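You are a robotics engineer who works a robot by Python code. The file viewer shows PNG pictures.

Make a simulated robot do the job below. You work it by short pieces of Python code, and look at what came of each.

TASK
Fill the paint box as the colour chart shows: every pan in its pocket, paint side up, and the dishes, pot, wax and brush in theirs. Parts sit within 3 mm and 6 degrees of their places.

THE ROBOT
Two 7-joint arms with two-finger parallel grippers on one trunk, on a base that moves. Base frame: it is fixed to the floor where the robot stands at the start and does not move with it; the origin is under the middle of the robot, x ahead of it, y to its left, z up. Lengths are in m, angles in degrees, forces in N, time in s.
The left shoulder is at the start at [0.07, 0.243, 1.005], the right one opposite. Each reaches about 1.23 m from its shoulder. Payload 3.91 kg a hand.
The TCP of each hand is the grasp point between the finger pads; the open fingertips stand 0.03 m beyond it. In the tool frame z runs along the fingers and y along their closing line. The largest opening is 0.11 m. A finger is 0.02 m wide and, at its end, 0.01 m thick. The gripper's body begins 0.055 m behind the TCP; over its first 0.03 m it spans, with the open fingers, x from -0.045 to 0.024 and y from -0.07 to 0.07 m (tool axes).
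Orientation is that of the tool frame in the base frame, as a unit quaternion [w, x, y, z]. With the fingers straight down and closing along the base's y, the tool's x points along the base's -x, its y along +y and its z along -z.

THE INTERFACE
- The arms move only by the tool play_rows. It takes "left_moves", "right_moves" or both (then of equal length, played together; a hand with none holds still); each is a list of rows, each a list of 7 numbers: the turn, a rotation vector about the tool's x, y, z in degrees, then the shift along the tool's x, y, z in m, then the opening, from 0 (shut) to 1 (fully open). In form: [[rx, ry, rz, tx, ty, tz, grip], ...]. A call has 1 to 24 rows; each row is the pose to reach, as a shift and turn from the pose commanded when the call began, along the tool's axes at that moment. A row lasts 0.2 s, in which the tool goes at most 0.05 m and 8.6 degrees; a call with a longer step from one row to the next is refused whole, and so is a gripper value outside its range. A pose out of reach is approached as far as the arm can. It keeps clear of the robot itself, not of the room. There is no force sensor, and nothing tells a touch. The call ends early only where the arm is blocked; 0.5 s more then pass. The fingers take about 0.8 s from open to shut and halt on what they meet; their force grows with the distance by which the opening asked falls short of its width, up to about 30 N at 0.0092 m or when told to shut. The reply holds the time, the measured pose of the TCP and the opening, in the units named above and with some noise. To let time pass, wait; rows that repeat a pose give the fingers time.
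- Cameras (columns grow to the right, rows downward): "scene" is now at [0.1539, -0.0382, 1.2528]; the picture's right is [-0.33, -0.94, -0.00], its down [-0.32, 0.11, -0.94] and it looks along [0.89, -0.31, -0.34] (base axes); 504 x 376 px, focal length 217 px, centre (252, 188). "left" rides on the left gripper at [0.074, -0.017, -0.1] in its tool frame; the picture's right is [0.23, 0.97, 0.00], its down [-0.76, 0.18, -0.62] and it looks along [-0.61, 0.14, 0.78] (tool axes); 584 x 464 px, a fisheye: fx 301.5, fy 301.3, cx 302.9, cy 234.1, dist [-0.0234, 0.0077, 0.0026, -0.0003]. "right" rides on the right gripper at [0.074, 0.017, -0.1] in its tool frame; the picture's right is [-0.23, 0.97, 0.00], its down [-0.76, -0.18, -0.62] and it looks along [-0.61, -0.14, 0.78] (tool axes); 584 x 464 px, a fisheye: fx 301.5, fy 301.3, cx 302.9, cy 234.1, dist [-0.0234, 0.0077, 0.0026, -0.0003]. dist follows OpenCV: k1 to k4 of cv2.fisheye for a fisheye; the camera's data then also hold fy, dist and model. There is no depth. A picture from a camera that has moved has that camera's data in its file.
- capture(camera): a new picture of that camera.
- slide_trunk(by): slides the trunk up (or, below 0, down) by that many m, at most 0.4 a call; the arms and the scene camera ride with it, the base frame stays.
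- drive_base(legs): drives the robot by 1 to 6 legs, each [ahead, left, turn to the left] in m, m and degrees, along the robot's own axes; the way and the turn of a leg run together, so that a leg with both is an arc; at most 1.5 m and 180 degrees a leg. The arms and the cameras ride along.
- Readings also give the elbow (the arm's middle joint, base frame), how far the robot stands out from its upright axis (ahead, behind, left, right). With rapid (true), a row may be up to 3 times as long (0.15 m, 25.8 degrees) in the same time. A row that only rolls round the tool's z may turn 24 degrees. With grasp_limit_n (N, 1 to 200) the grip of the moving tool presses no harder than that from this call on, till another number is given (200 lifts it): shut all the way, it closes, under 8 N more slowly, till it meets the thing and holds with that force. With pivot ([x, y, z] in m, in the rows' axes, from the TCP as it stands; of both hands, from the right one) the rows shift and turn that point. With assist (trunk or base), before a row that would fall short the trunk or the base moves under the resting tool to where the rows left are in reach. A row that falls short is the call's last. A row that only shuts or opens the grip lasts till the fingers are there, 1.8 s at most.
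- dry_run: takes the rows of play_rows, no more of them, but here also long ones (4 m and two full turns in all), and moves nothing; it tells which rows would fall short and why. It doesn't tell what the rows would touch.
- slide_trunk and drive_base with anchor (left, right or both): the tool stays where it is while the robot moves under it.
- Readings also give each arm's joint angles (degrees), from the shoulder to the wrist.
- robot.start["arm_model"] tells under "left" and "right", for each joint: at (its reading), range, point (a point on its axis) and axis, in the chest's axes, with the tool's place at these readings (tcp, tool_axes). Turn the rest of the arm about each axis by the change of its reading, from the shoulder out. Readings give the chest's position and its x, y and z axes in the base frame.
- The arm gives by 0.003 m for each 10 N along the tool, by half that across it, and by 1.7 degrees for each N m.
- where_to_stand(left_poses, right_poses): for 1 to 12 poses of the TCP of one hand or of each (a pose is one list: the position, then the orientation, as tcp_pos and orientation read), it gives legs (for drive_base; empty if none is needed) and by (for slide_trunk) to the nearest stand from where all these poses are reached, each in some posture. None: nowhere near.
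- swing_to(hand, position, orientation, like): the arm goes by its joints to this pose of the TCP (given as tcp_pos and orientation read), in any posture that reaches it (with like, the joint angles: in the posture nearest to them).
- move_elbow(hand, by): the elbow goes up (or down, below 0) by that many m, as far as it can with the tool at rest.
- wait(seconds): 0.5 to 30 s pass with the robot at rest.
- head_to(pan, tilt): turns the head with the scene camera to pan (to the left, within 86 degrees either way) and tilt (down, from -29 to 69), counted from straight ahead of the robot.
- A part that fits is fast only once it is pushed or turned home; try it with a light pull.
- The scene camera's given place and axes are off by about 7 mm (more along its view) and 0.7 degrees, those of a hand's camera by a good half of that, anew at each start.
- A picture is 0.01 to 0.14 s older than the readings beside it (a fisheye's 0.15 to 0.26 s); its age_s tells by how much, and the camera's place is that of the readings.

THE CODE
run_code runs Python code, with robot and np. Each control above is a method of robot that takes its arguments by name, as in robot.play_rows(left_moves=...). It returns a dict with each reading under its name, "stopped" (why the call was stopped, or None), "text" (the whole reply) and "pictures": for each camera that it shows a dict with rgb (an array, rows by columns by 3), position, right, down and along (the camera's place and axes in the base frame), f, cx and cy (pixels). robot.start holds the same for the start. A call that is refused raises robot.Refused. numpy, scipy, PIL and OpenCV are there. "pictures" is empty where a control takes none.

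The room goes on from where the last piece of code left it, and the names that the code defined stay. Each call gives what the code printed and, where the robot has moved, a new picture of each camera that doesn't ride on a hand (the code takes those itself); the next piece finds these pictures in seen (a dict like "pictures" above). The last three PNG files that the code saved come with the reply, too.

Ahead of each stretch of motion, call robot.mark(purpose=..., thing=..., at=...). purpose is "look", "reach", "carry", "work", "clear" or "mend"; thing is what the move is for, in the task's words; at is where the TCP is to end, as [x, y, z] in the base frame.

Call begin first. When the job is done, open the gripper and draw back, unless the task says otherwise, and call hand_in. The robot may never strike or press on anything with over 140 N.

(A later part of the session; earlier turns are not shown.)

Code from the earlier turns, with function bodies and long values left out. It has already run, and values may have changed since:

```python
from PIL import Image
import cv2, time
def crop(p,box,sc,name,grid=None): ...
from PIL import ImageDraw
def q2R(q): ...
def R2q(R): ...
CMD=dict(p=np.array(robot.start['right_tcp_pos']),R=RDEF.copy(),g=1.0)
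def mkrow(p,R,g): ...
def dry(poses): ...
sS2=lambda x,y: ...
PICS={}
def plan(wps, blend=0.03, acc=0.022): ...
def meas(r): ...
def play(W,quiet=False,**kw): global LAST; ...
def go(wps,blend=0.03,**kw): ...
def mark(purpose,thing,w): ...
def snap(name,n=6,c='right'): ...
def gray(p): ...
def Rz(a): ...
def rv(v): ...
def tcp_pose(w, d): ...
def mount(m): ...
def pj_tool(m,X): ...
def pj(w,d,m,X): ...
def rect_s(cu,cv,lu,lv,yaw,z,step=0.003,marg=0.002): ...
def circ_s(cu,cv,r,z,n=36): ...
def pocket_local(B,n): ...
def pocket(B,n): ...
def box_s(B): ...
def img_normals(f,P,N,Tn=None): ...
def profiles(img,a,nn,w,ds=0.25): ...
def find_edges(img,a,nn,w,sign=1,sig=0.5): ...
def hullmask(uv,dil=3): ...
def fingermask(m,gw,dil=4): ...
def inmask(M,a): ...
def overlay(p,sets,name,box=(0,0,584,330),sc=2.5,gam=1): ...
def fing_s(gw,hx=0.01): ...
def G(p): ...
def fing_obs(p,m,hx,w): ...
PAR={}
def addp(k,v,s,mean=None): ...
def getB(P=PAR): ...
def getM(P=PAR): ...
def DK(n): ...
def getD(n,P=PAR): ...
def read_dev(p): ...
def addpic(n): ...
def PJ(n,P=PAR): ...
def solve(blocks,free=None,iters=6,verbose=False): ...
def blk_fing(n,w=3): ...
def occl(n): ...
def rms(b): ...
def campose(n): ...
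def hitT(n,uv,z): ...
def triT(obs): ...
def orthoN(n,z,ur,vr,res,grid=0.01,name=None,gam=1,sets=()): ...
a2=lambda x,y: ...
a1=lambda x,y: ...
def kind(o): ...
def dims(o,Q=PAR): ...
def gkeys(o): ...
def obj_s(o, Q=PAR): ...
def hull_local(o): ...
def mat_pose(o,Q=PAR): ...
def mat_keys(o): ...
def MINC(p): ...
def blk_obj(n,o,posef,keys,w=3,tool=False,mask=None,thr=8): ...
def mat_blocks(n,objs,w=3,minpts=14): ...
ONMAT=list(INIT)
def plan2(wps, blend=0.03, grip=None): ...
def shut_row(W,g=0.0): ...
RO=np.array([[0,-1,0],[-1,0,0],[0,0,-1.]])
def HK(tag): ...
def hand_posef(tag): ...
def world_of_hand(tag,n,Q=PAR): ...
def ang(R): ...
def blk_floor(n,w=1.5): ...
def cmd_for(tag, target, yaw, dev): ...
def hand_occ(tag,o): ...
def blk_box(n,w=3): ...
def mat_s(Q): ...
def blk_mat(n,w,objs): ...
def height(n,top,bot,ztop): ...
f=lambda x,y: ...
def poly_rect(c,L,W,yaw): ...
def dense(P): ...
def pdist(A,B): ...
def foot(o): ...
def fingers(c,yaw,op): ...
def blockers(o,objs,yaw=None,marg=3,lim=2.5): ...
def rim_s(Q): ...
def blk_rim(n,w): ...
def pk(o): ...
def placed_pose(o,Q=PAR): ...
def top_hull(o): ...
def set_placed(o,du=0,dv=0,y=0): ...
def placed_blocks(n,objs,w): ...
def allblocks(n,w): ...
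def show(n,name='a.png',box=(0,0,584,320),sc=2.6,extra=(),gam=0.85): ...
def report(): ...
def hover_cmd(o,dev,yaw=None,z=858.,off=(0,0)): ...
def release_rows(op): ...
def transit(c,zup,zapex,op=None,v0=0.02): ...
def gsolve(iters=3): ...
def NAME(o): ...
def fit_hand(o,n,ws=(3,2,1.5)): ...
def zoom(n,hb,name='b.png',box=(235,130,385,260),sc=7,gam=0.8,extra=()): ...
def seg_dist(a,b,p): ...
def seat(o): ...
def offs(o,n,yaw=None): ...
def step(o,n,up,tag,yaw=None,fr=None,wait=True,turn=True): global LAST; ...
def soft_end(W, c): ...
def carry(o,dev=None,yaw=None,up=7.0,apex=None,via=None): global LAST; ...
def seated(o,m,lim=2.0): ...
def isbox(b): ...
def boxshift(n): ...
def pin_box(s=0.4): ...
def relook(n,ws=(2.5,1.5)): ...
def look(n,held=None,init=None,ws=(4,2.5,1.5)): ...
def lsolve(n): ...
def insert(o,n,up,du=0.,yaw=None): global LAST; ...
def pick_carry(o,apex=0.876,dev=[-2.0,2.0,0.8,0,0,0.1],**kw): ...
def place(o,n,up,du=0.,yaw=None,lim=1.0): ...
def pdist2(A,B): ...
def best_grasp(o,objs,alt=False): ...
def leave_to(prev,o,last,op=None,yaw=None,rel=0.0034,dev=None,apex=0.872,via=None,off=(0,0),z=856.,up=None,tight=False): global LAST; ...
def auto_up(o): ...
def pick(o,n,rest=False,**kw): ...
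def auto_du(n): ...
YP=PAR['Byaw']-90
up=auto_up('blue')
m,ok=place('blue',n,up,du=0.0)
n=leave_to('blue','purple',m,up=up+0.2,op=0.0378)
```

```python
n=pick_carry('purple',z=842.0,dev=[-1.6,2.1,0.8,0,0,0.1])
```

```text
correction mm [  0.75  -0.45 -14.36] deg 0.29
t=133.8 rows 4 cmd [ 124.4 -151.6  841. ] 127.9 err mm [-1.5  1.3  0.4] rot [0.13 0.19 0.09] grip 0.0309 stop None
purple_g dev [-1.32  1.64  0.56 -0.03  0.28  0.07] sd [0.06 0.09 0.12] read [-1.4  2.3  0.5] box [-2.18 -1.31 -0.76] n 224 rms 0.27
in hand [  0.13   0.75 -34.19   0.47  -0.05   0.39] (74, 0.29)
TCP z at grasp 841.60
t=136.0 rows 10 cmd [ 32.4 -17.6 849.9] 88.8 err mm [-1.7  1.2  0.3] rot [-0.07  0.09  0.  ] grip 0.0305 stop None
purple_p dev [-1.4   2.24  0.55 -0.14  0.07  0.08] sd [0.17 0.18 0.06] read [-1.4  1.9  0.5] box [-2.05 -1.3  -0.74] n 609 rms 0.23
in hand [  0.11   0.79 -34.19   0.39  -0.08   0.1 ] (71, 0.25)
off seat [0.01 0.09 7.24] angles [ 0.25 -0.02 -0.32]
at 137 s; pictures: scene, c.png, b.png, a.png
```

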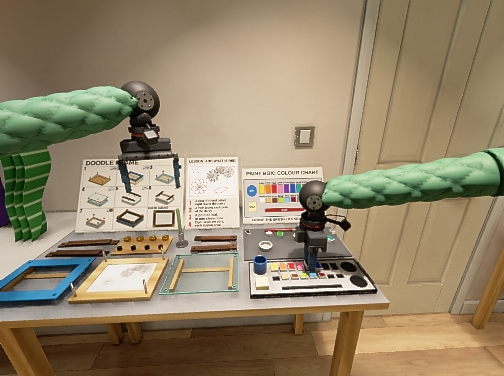

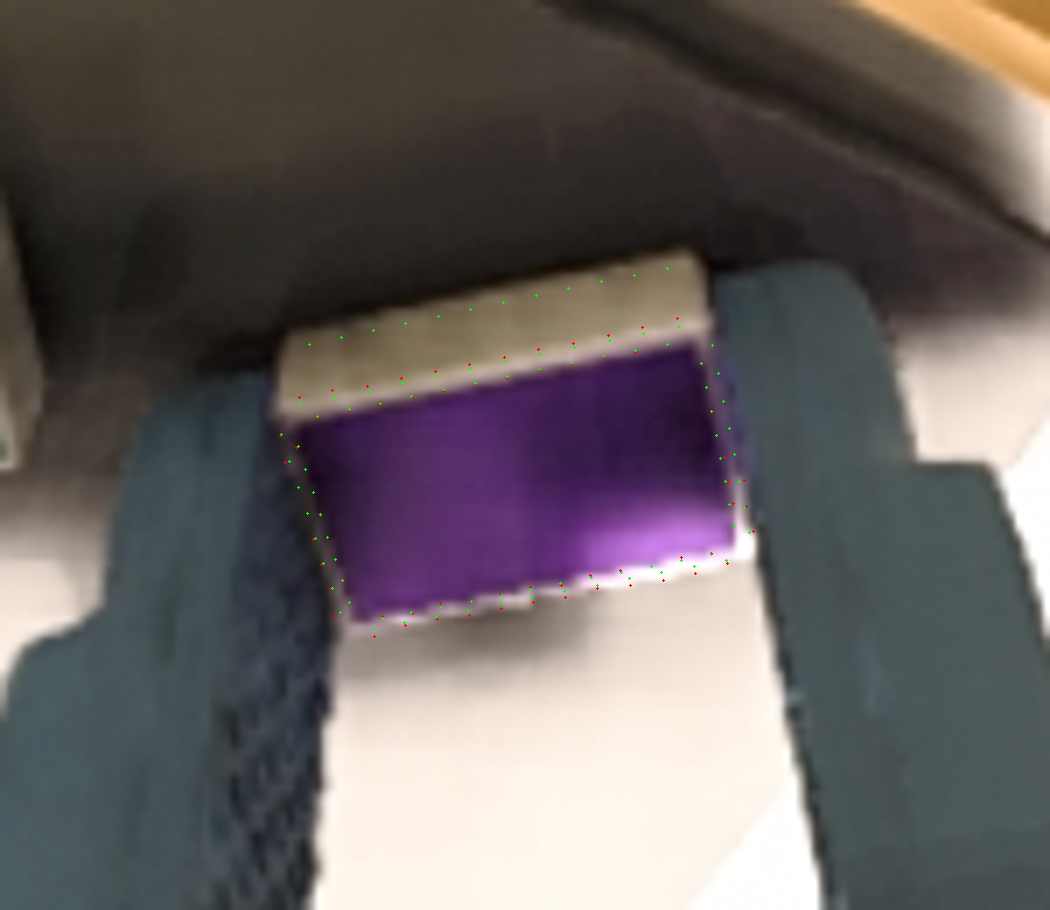

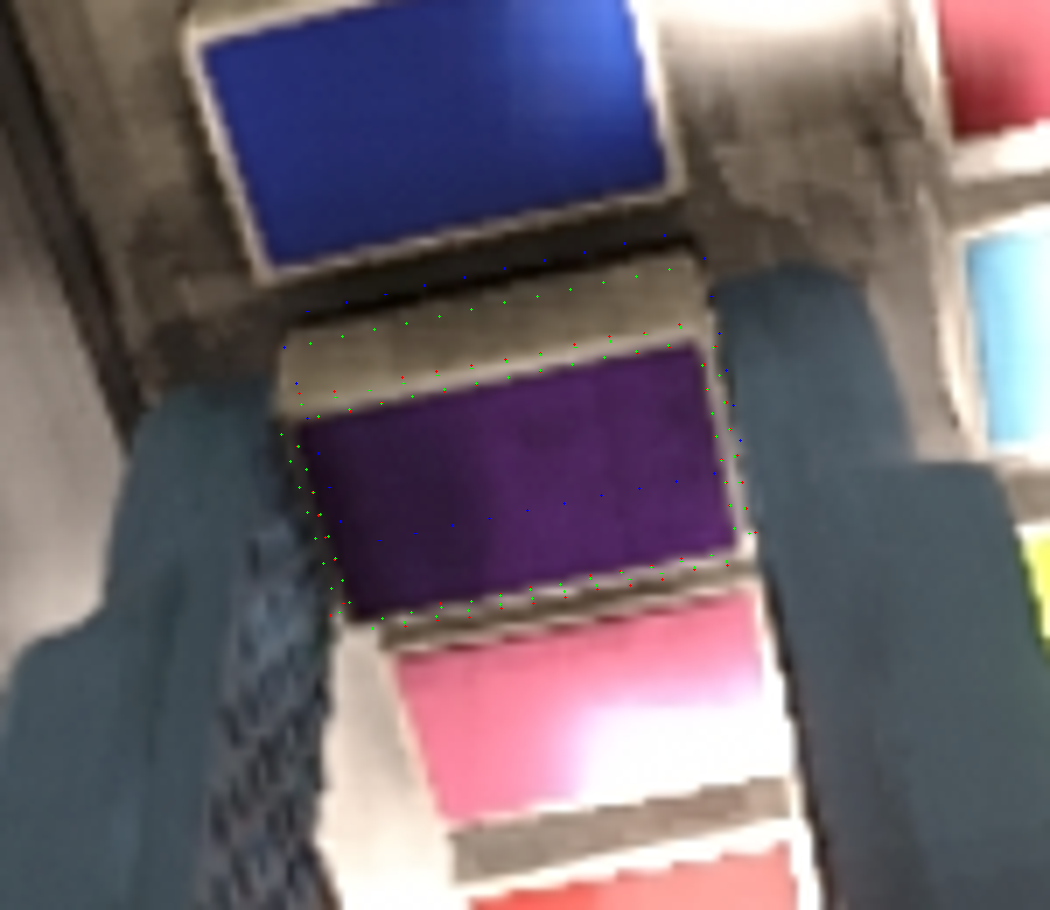

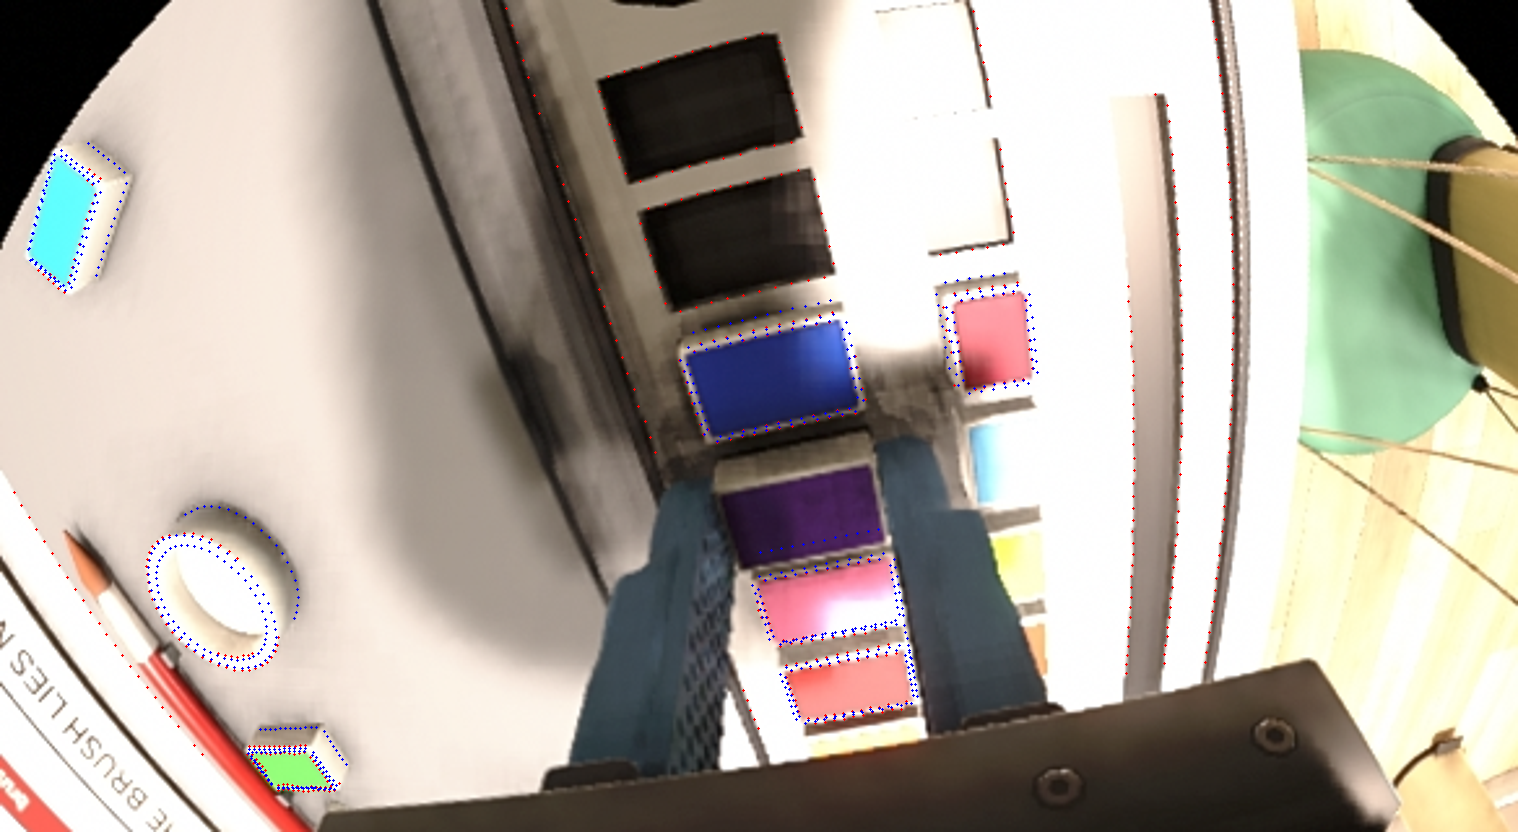

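```python
up=auto_up('purple'); m,ok=place('purple',n,up-0.2,du=0.0); assert ok
n=leave_to('purple','teal',m,up=up+0.2,op=0.0378)
```

```text
t=137.5 rows 3 cmd [ 32.4 -17.7 844. ] 88.8 err mm [-0.8  2.7  0.8] rot [-0.09 -0.07  0.16] grip 0.0308 stop None
purple_s dev [-1.19  2.    1.03 -0.06  0.07  0.17] sd [0.19 0.18 0.07] read [-1.   2.5  0.8] box [-2.15 -1.35 -0.73] n 549 rms 0.21
in hand [  0.1    0.8  -34.22   0.01  -0.14   0.31] (64, 0.23)
off seat [ 0.3  -0.15  1.84] angles [-0.06 -0.07 -0.03]
in pocket
released at 0.0329
t=140.5 rows 9 cmd [ 175.  -138.2  855.4] 121.4 err mm [-1.1  1.   0.1] rot [-0.07 -0.09  0.06] grip 0.0381 stop None
teal_h dev [-0.86  1.28  1.79 -0.03 -0.02  0.07] sd [0.07 0.1  0.11] read [-1.2  1.1  0.2] box [-1.94 -1.14 -0.66] n 206 rms 0.28
teal [ 173.84 -136.41   31.46  807.29] [('teal', (78, 0.33))]
at 141 s; pictures: scene, b.png, a.png
```

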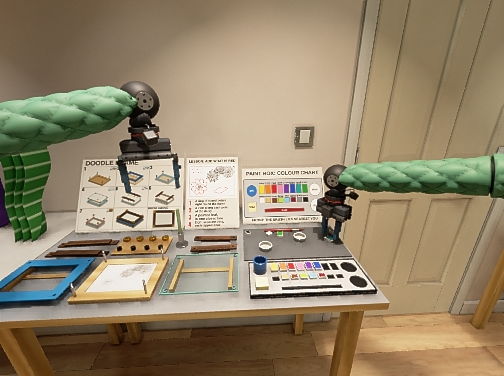

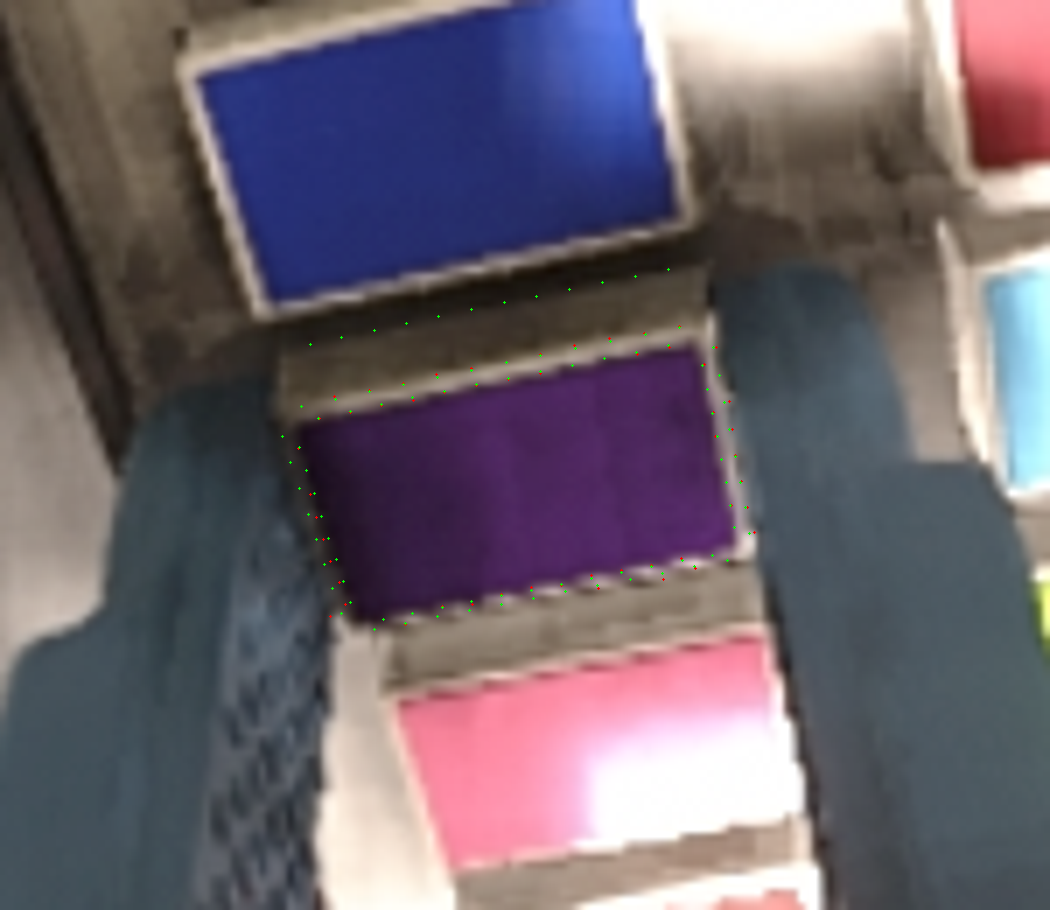

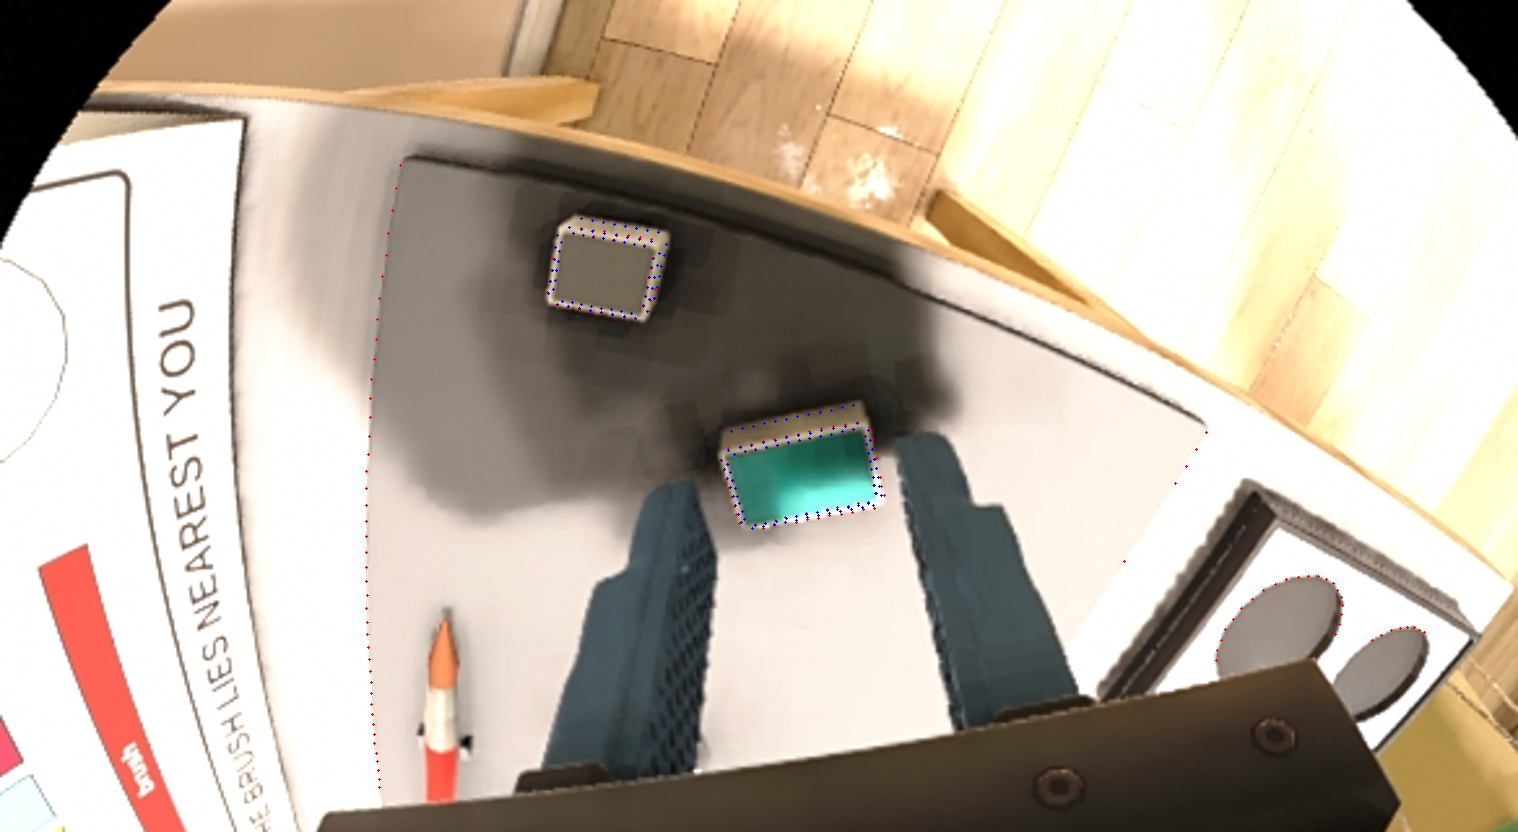

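```python
PAR['Bv']=-1.35; PAR['Bu']=-2.1; PAR['Byaw']=-0.73
n=pick_carry('teal',z=842.0,dev=[-1.4,2.1,0.8,0,0,0.1])
```

```text
correction mm [ -0.34   0.53 -13.86] deg 0.02
t=142.5 rows 4 cmd [ 174.7 -137.7  841.5] 121.4 err mm [-0.2  1.2 -0.5] rot [ 0.32  0.04 -0.02] grip 0.0304 stop None
teal_g dev [-0.18  1.29 -0.17  0.24  0.12  0.01] sd [0.09 0.12 0.21] read [ 0.4  1.2 -0.1] box [-1.97 -1.2  -0.68] n 106 rms 0.23
in hand [  0.06  -0.55 -34.02   0.12  -0.08  -0.  ] (74, 0.34)
TCP z at grasp 841.37
t=144.6 rows 9 cmd [ 31.9 -68.1 849.7] 89.2 err mm [-0.4  0.9  0.1] rot [-0.02  0.41  0.11] grip 0.0304 stop None
teal_p dev [-1.66  0.64  0.44 -0.04  0.34  0.1 ] sd [0.2  0.15 0.06] read [-0.9  1.2  0.6] box [-2.52 -1.64 -0.75] n 454 rms 0.28
in hand [  0.11  -0.47 -34.07   0.08  -0.06   0.  ] (68, 0.44)
off seat [ 0.23 -0.92  7.1 ] angles [0.04 0.29 0.01]
at 145 s; pictures: scene, c.png, b.png, a.png
```

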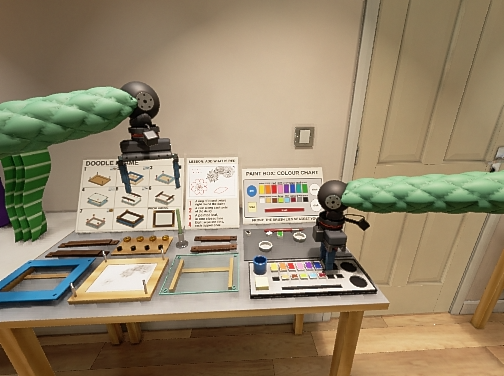

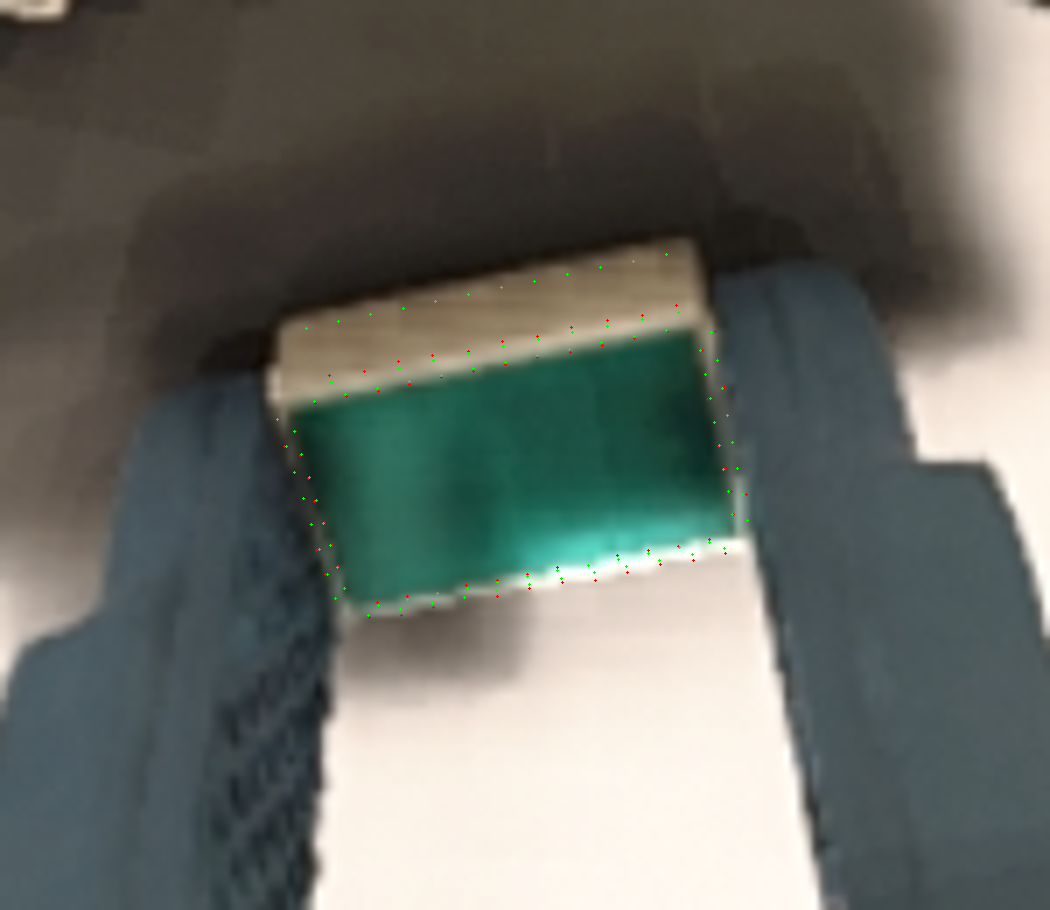

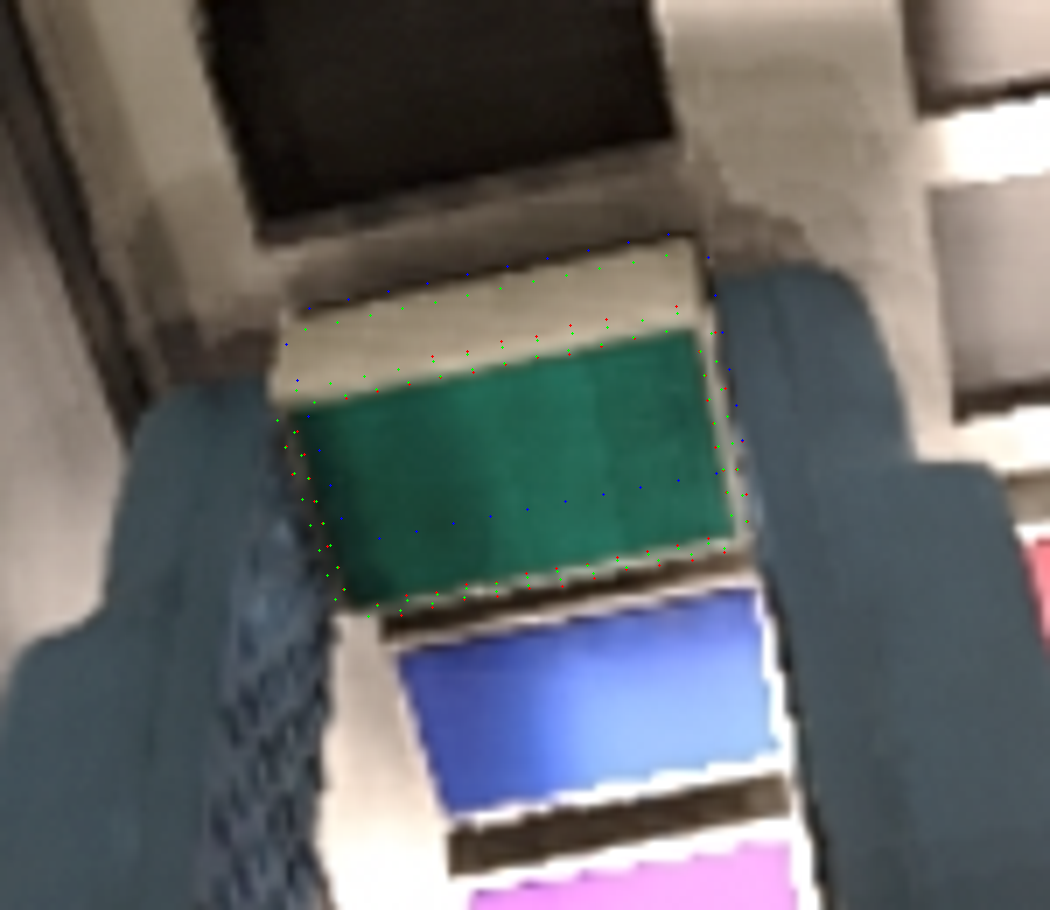

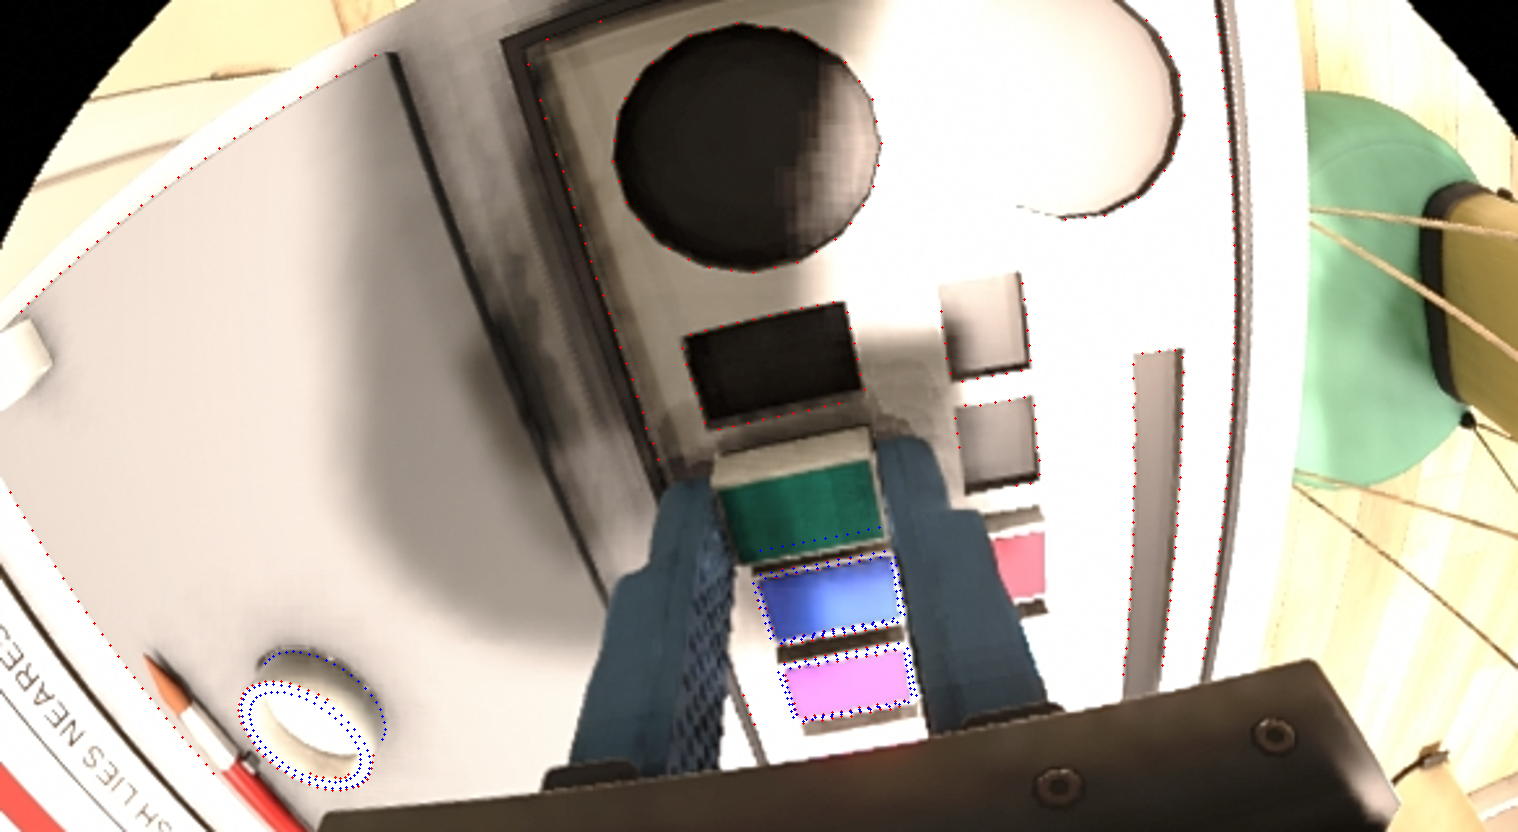

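```python
up=auto_up('teal'); m,ok=place('teal',n,up-0.2,du=0.0,lim=0.8); assert ok
def RED(p):
    if 'red' not in p:
        a=p['rgb'].astype(np.float32); p['red']=255*np.clip((a[...,0]-a[...,1:].max(2))/(a[...,0]+25),0,1)
    return p['red']
def cyl_sil(c,a,d,r,s):
    # silhouette points of a cylinder (axis a+s*d) seen from c, all in mm
    A=a+np.outer(s,d); q=c-A; q-=np.outer(q@d,d); D=np.linalg.norm(q,axis=1,keepdims=True); q/=D; t=np.cross(d,q)
    ca=r/D; sa=np.sqrt(1-ca**2); N=np.vstack([q*ca+t*sa,q*ca-t*sa]); return (np.vstack([A,A])+N*r)*1e-3,N
for k,v,s_ in [('br.u',247,3),('br.z',815,4),('br.y',-0.5,1),('br.t',0,1),('br.r',5.4,1)]: addp(k,v,s_)
BRK=['br.u','br.z','br.y','br.t','br.r']
def br_axis(Q): return np.array([Q['br.u'],13.,Q['br.z']]),rv([Q['br.t'],0,Q['br.y']])@[0,1.,0]
SS=np.linspace(-24,68,24)
def blk_brush(n,w):
    p=PICS[n]; c=campose(n)[0]*1e3
    pts=lambda Q:cyl_sil(c,*br_axis(Q),Q['br.r'],SS)
    P,N=pts(PAR); a,nn=img_normals(PJ(n),P,N,np.tile(br_axis(PAR)[1],(len(P),1)))
    e,st,lo,hi=find_edges(RED(p),a,nn,w,-1); M=occl(n)
    for o in p['onmat']: M=M|hullmask(PJ(n)((hull_local(o)@mat_pose(o)[1].T+mat_pose(o)[0])*1e-3),2)
    ok=(st>20)&~inmask(M,a)
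    return dict(keys=BRK,f=lambda Q:((PJ(n)(pts(Q)[0][ok])-e[ok])*nn[ok]).sum(1),e=e[ok],pic=n,P=a)
bn=['red_h','blue_h','blue_g','wine_h','wine_g','A2b','pot_g','lime_h','ochre_h','ochre_g','brown_h','wax_h','orange_h']
for w in [5,3,2]:
    bb_=[blk_brush(x,w) for x in bn]; sd=solve(bb_)
print({k:(round(PAR[k],2),round(sd[k],2)) for k in BRK},[rms(b) for b in bb_])
orthoN('A2b',PAR['br.z']*1e-3,(0.225,0.27),(-0.075,0.1),0.000125,name='a.png',grid=0.005)
ims=[orthoN(x,PAR['br.z']*1e-3,(0.228,0.266),(-0.075,0.1),0.000125,grid=0.005,gam=0.7) for x in ['A2b','lime_h','wine_h','blue_h']]
Image.fromarray(np.vstack([np.array(i) for i in ims])).save('a.png')
```

```text
t=145.8 rows 2 cmd [ 31.7 -67.1 848.9] 89.2 err mm [0.3 1.9 0.4] rot [-0.02  0.41  0.11] grip 0.0304 stop None
teal_m dev [-1.06  0.83  0.72 -0.01  0.33  0.14] sd [0.2  0.15 0.06] read [0.3 1.6 0. ] box [-2.79 -1.79 -0.72] n 457 rms 0.26
in hand [  0.11  -0.48 -34.07   0.1   -0.06  -0.  ] (69, 0.42)
off seat [0.81 0.33 6.57] angles [0.09 0.27 0.07]
t=147.2 rows 3 cmd [ 30.9 -67.5 844. ] 89.2 err mm [-1.7  1.3  0.1] rot [-0.02  0.41  0.11] grip 0.0304 stop None
teal_s dev [-1.31  1.    0.54 -0.01  0.33  0.15] sd [0.22 0.15 0.07] read [-1.5  1.2  0.4] box [-2.76 -1.86 -0.69] n 412 rms 0.27
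in hand [  0.09  -0.5  -34.06   0.13  -0.06  -0.  ] (72, 0.5)
off seat [-0.32  0.2   1.44] angles [0.12 0.27 0.06]
in pocket
{'br.u': (np.float64(249.05), np.float64(0.05)), 'br.z': (np.float64(810.96), np.float64(0.07)), 'br.y': (np.float64(-0.61), np.float64(0.07)), 'br.t': (np.float64(-0.05), np.float64(0.11)), 'br.r': (np.float64(5.04), np.float64(0.02))} [(15, 0.3), (29, 0.49), (28, 0.49), (43, 0.68), (40, 0.58), (44, 0.28), (48, 0.33), (48, 0.34), (47, 0.17), (46, 0.12), (23, 0.35), (20, 0.59), (33, 0.39)]
at 148 s; pictures: scene, b.png, a.png
```

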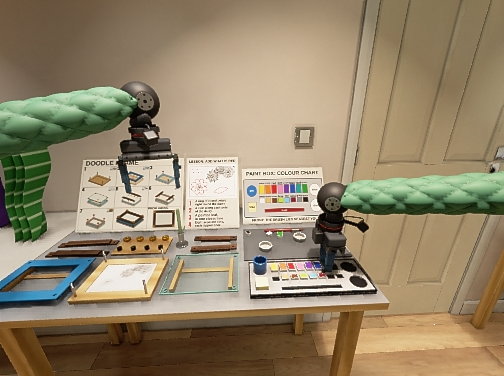

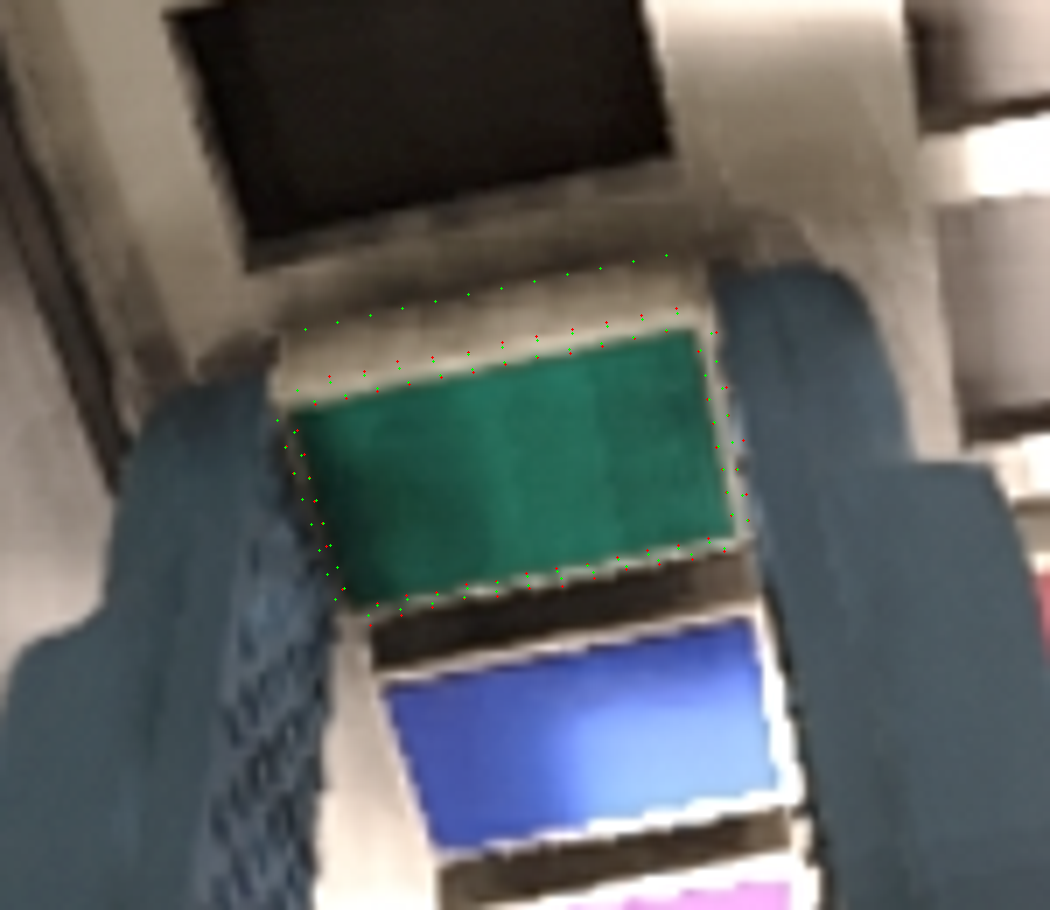

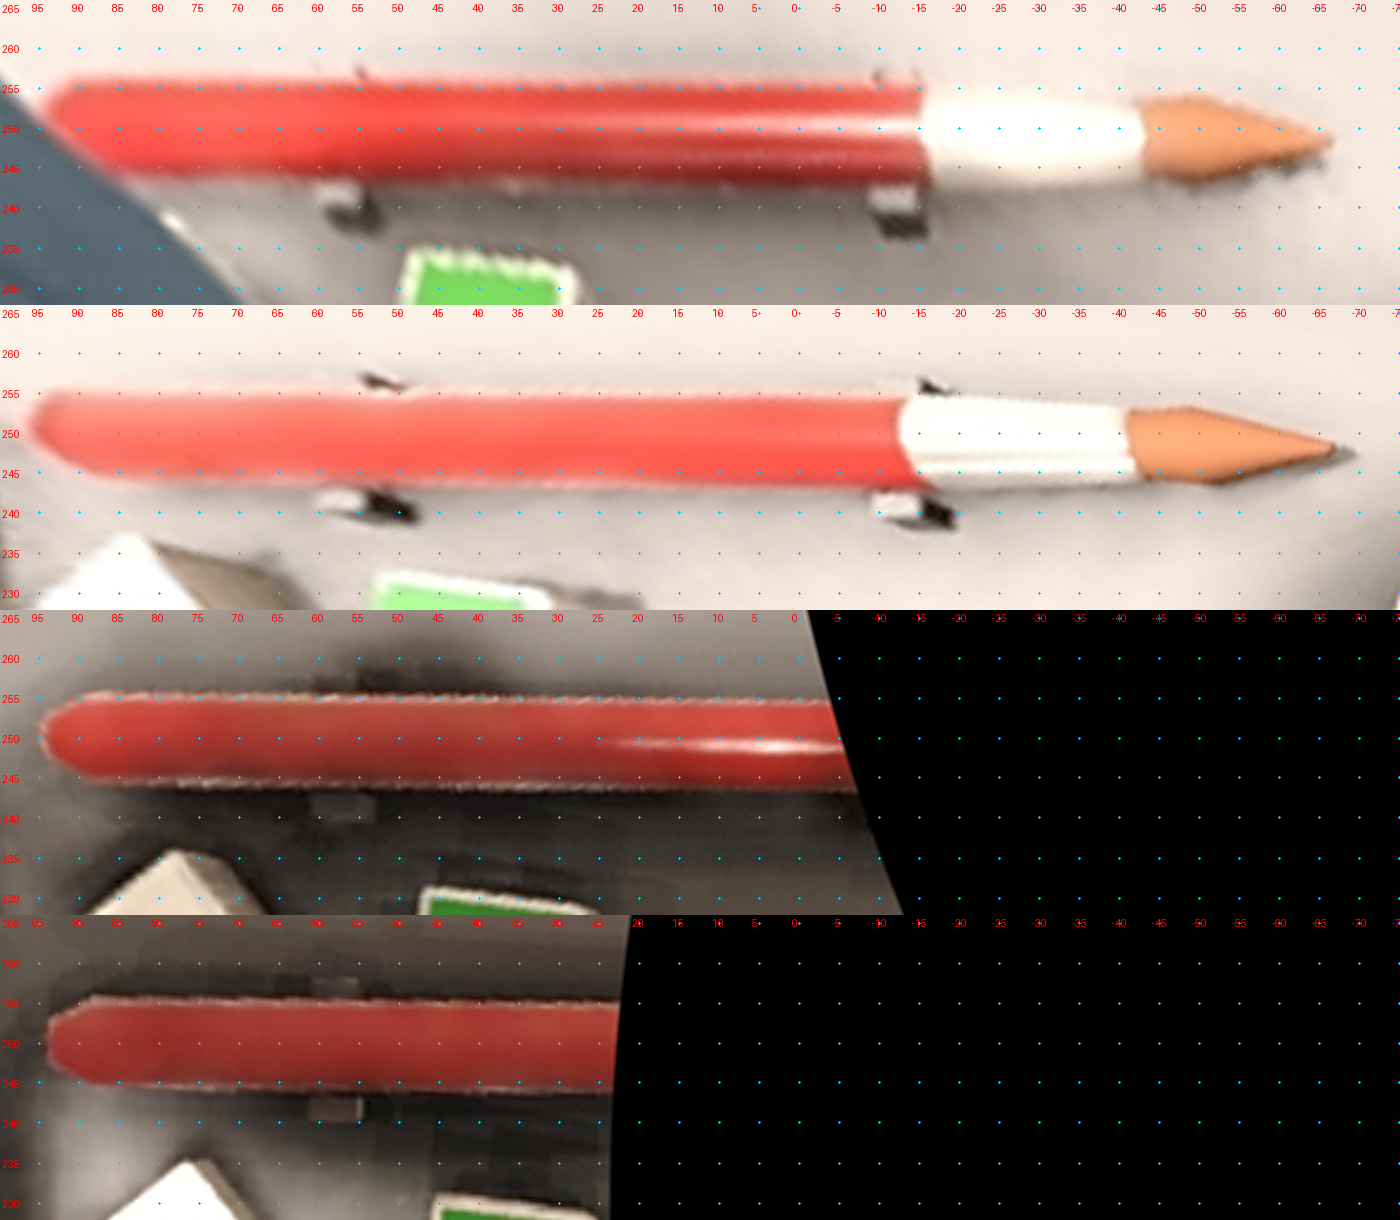

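```python
addp('brush.u',PAR['br.u'],1); addp('brush.v',13.3,1); addp('brush.y',PAR['br.y'],1)
n=leave_to('teal','brush',m,up=up+0.2,op=0.0180,z=853,tight=True)
p=PICS[n]
for w in [3,2]:
    b=blk_brush(n,w)
print(rms(b),np.median(b['f'](PAR)))
show(n,extra=[(b['e'],'lime')])
orthoN(n,PAR['br.z']*1e-3,(0.21,0.29),(-0.075,0.1),0.000125,name='b.png',grid=0.005,gam=0.7)
print(CMD['w']*1e3+np.r_[getD(n)[:3],0,0])
```

```text
released at 0.0334
t=150.6 rows 10 cmd [250.2  11.5 852.4] 89.3 err mm [-1.3  1.4 -0.4] rot [-0.02 -0.16  0.03] grip 0.0184 stop None
brush_h dev [-1.12  1.97 -1.53  0.22  0.16 -0.25] sd [0.11 0.13 0.16] read [-1.   1.8  0.2] box [-2.76 -1.86 -0.69] n 95 rms 0.69
(30, 1.18) 0.5821172930300191
[  249.1206    13.4707   850.8718 89293.5229    18.    ]
at 151 s; pictures: scene, a.png, b.png
```

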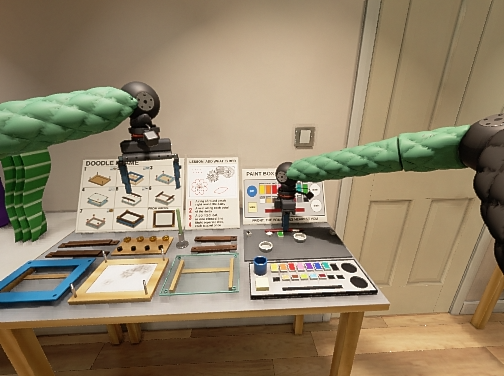

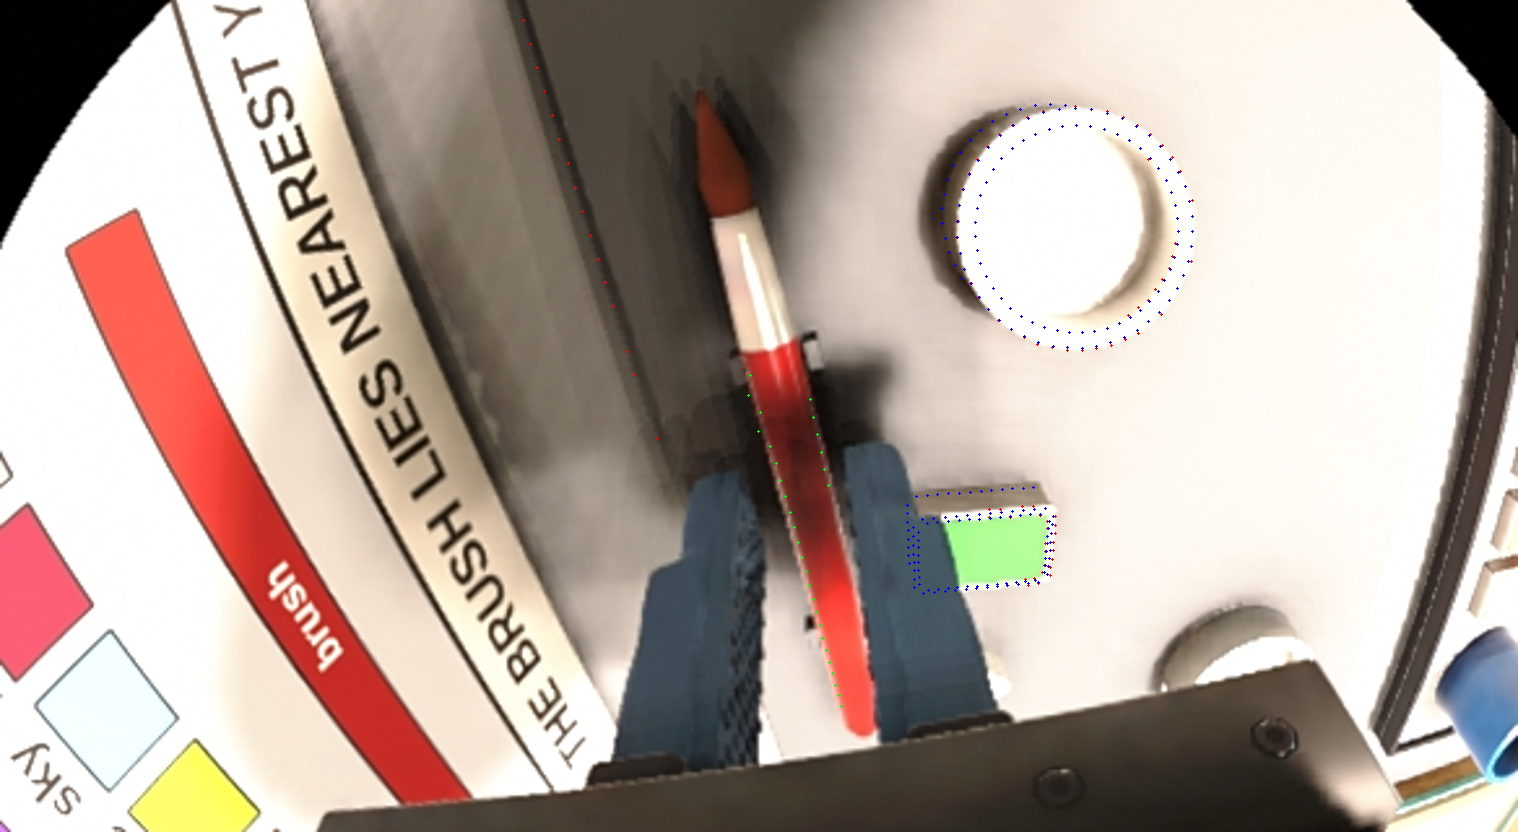

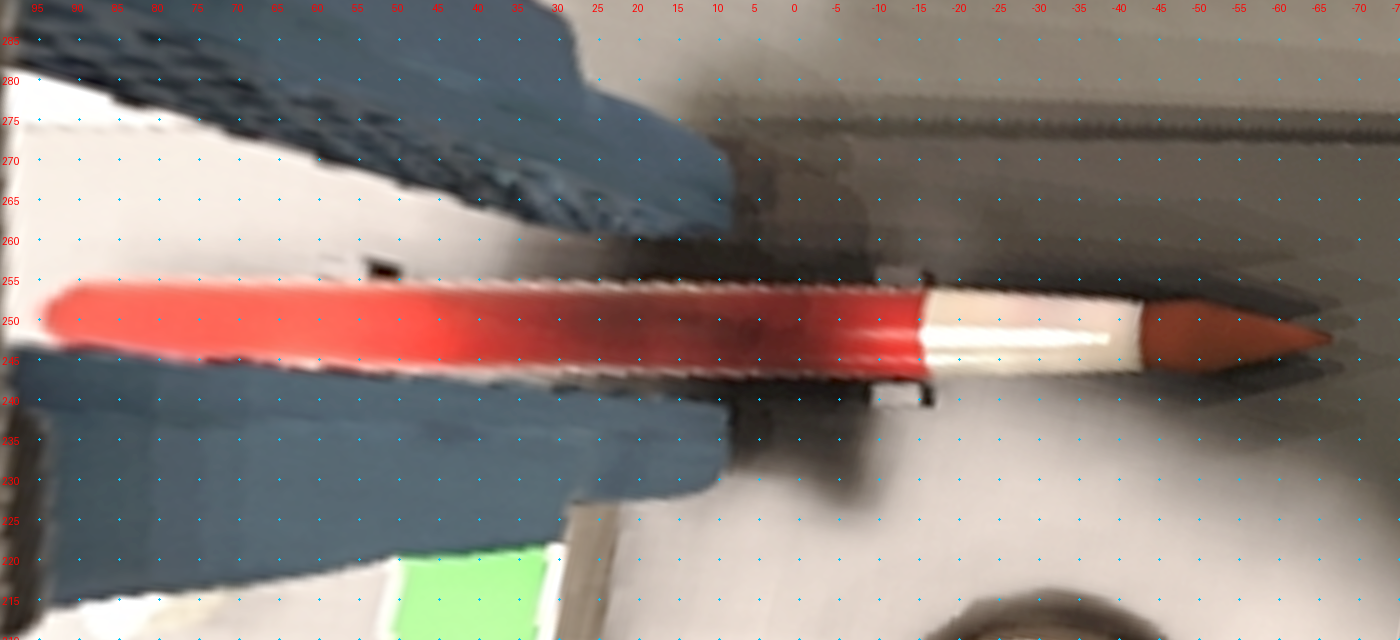

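```python
dev=getD(n).copy(); dev[2]=-0.3; dev[1]=1.9; dev[5]=-0.1
c=hover_cmd('brush',dev,None,838.0); w0=CMD['w'].copy(); print((c-w0[:4])*[1e3,1e3,1e3,1])
mark('reach','brush',c)
W=[]
for fz in [0.3,0.75,1]:
    w=w0.copy(); w[:2]=c[:2]; w[2]+=(c[2]-w0[2])*fz; W.append(w)
play(shut_row(np.array(W)),grasp_limit_n=12)
p=snap('brush_g'); addpic('brush_g'); print(read_dev(p)); crop(p,(0,0,584,320),2.6,'a.png')
```

```text
[ -0.0725  -0.1    -14.1      0.2   ]
t=152.9 rows 4 cmd [250.2  11.4 838.3] 89.3 err mm [-1.6  0.4 -1.8] rot [0.09 0.07 0.03] grip 0.0095 stop None
(array([-1.5917,  0.3752, -1.8   ,  0.0695,  0.0911,  0.0337]), array([-0.749 ,  2.2527, -0.8035,  0.0244,  0.1108,  0.0508]))
at 153 s; pictures: scene, a.png
```

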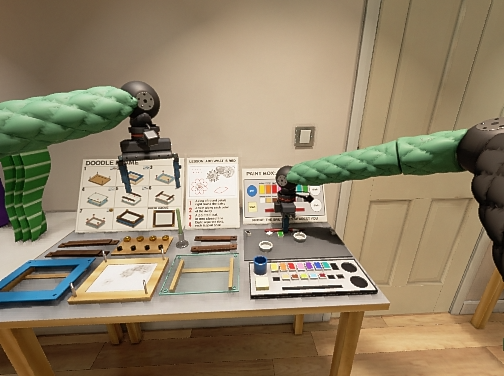

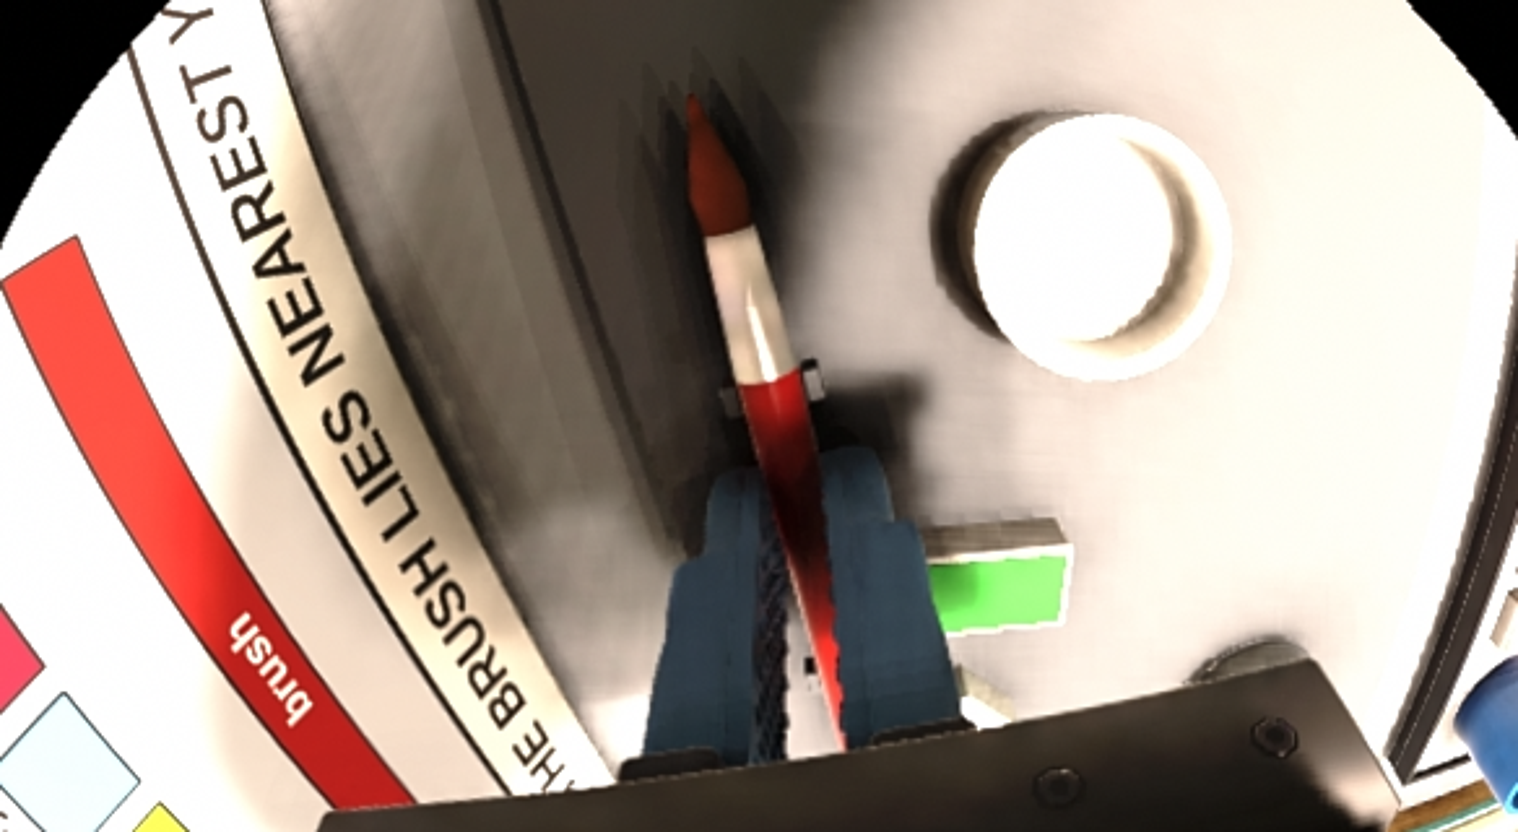

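```python
def ortho_tool(p,zt,ur,vr,res,gam=0.7,grid=5,lines=()):
    us=np.arange(ur[1],ur[0],-res); vs=np.arange(vr[1],vr[0],-res); U,V=np.meshgrid(us,vs,indexing='ij')
    X=np.stack([U.ravel(),V.ravel(),np.full(U.size,-zt)],1)@RO.T*1e-3
    uv=pj_tool(getM(),X).astype(np.float32)
    a=cv2.remap(p['rgb'],uv[:,0].reshape(U.shape),uv[:,1].reshape(U.shape),cv2.INTER_CUBIC)
    im=Image.fromarray(((a/255.)**gam*255).astype(np.uint8)); d=ImageDraw.Draw(im)
    for v in np.arange(np.ceil(vr[0]/grid)*grid,vr[1],grid):
        x=(vr[1]-v)/res; d.text((x-8,2),'%d'%v,fill=(0,255,0))
        for u in np.arange(np.ceil(ur[0]/grid)*grid,ur[1],grid):
            y=(ur[1]-u)/res; d.ellipse([x-1,y-1,x+1,y+1],fill=(0,200,255))
    return im,a,us,vs
im,a,us,vs=ortho_tool(PICS['brush_g'],26.0,(-15,15),(-90,10),0.07); im.save('a.png')
p=PICS['brush_g']; p['onmat']=list(ONMAT); p['placed']=[]; p['occ']=[]; p['occ_tool']=[]
for w in [3,2,1.5]:
    bl=mat_blocks('brush_g',ONMAT,w); sd=solve(bl,free=lambda k:k in DK('brush_g'))
print(getD('brush_g'),sd,[rms(b) for b in bl])
```

```text
[-1.1883  1.9182 -1.3226  0.0022  0.1053 -0.0278] {'brush_g.d0': np.float64(0.07498017141558441), 'brush_g.d1': np.float64(0.10290010603208741), 'brush_g.d2': np.float64(0.1600314405727051), 'brush_g.d3': np.float64(0.09926511227085417), 'brush_g.d4': np.float64(0.11151564701420512), 'brush_g.d5': np.float64(0.07009138250310067)} [(45, 0.34), (46, 0.21)]
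at 153 s; pictures: a.png
```

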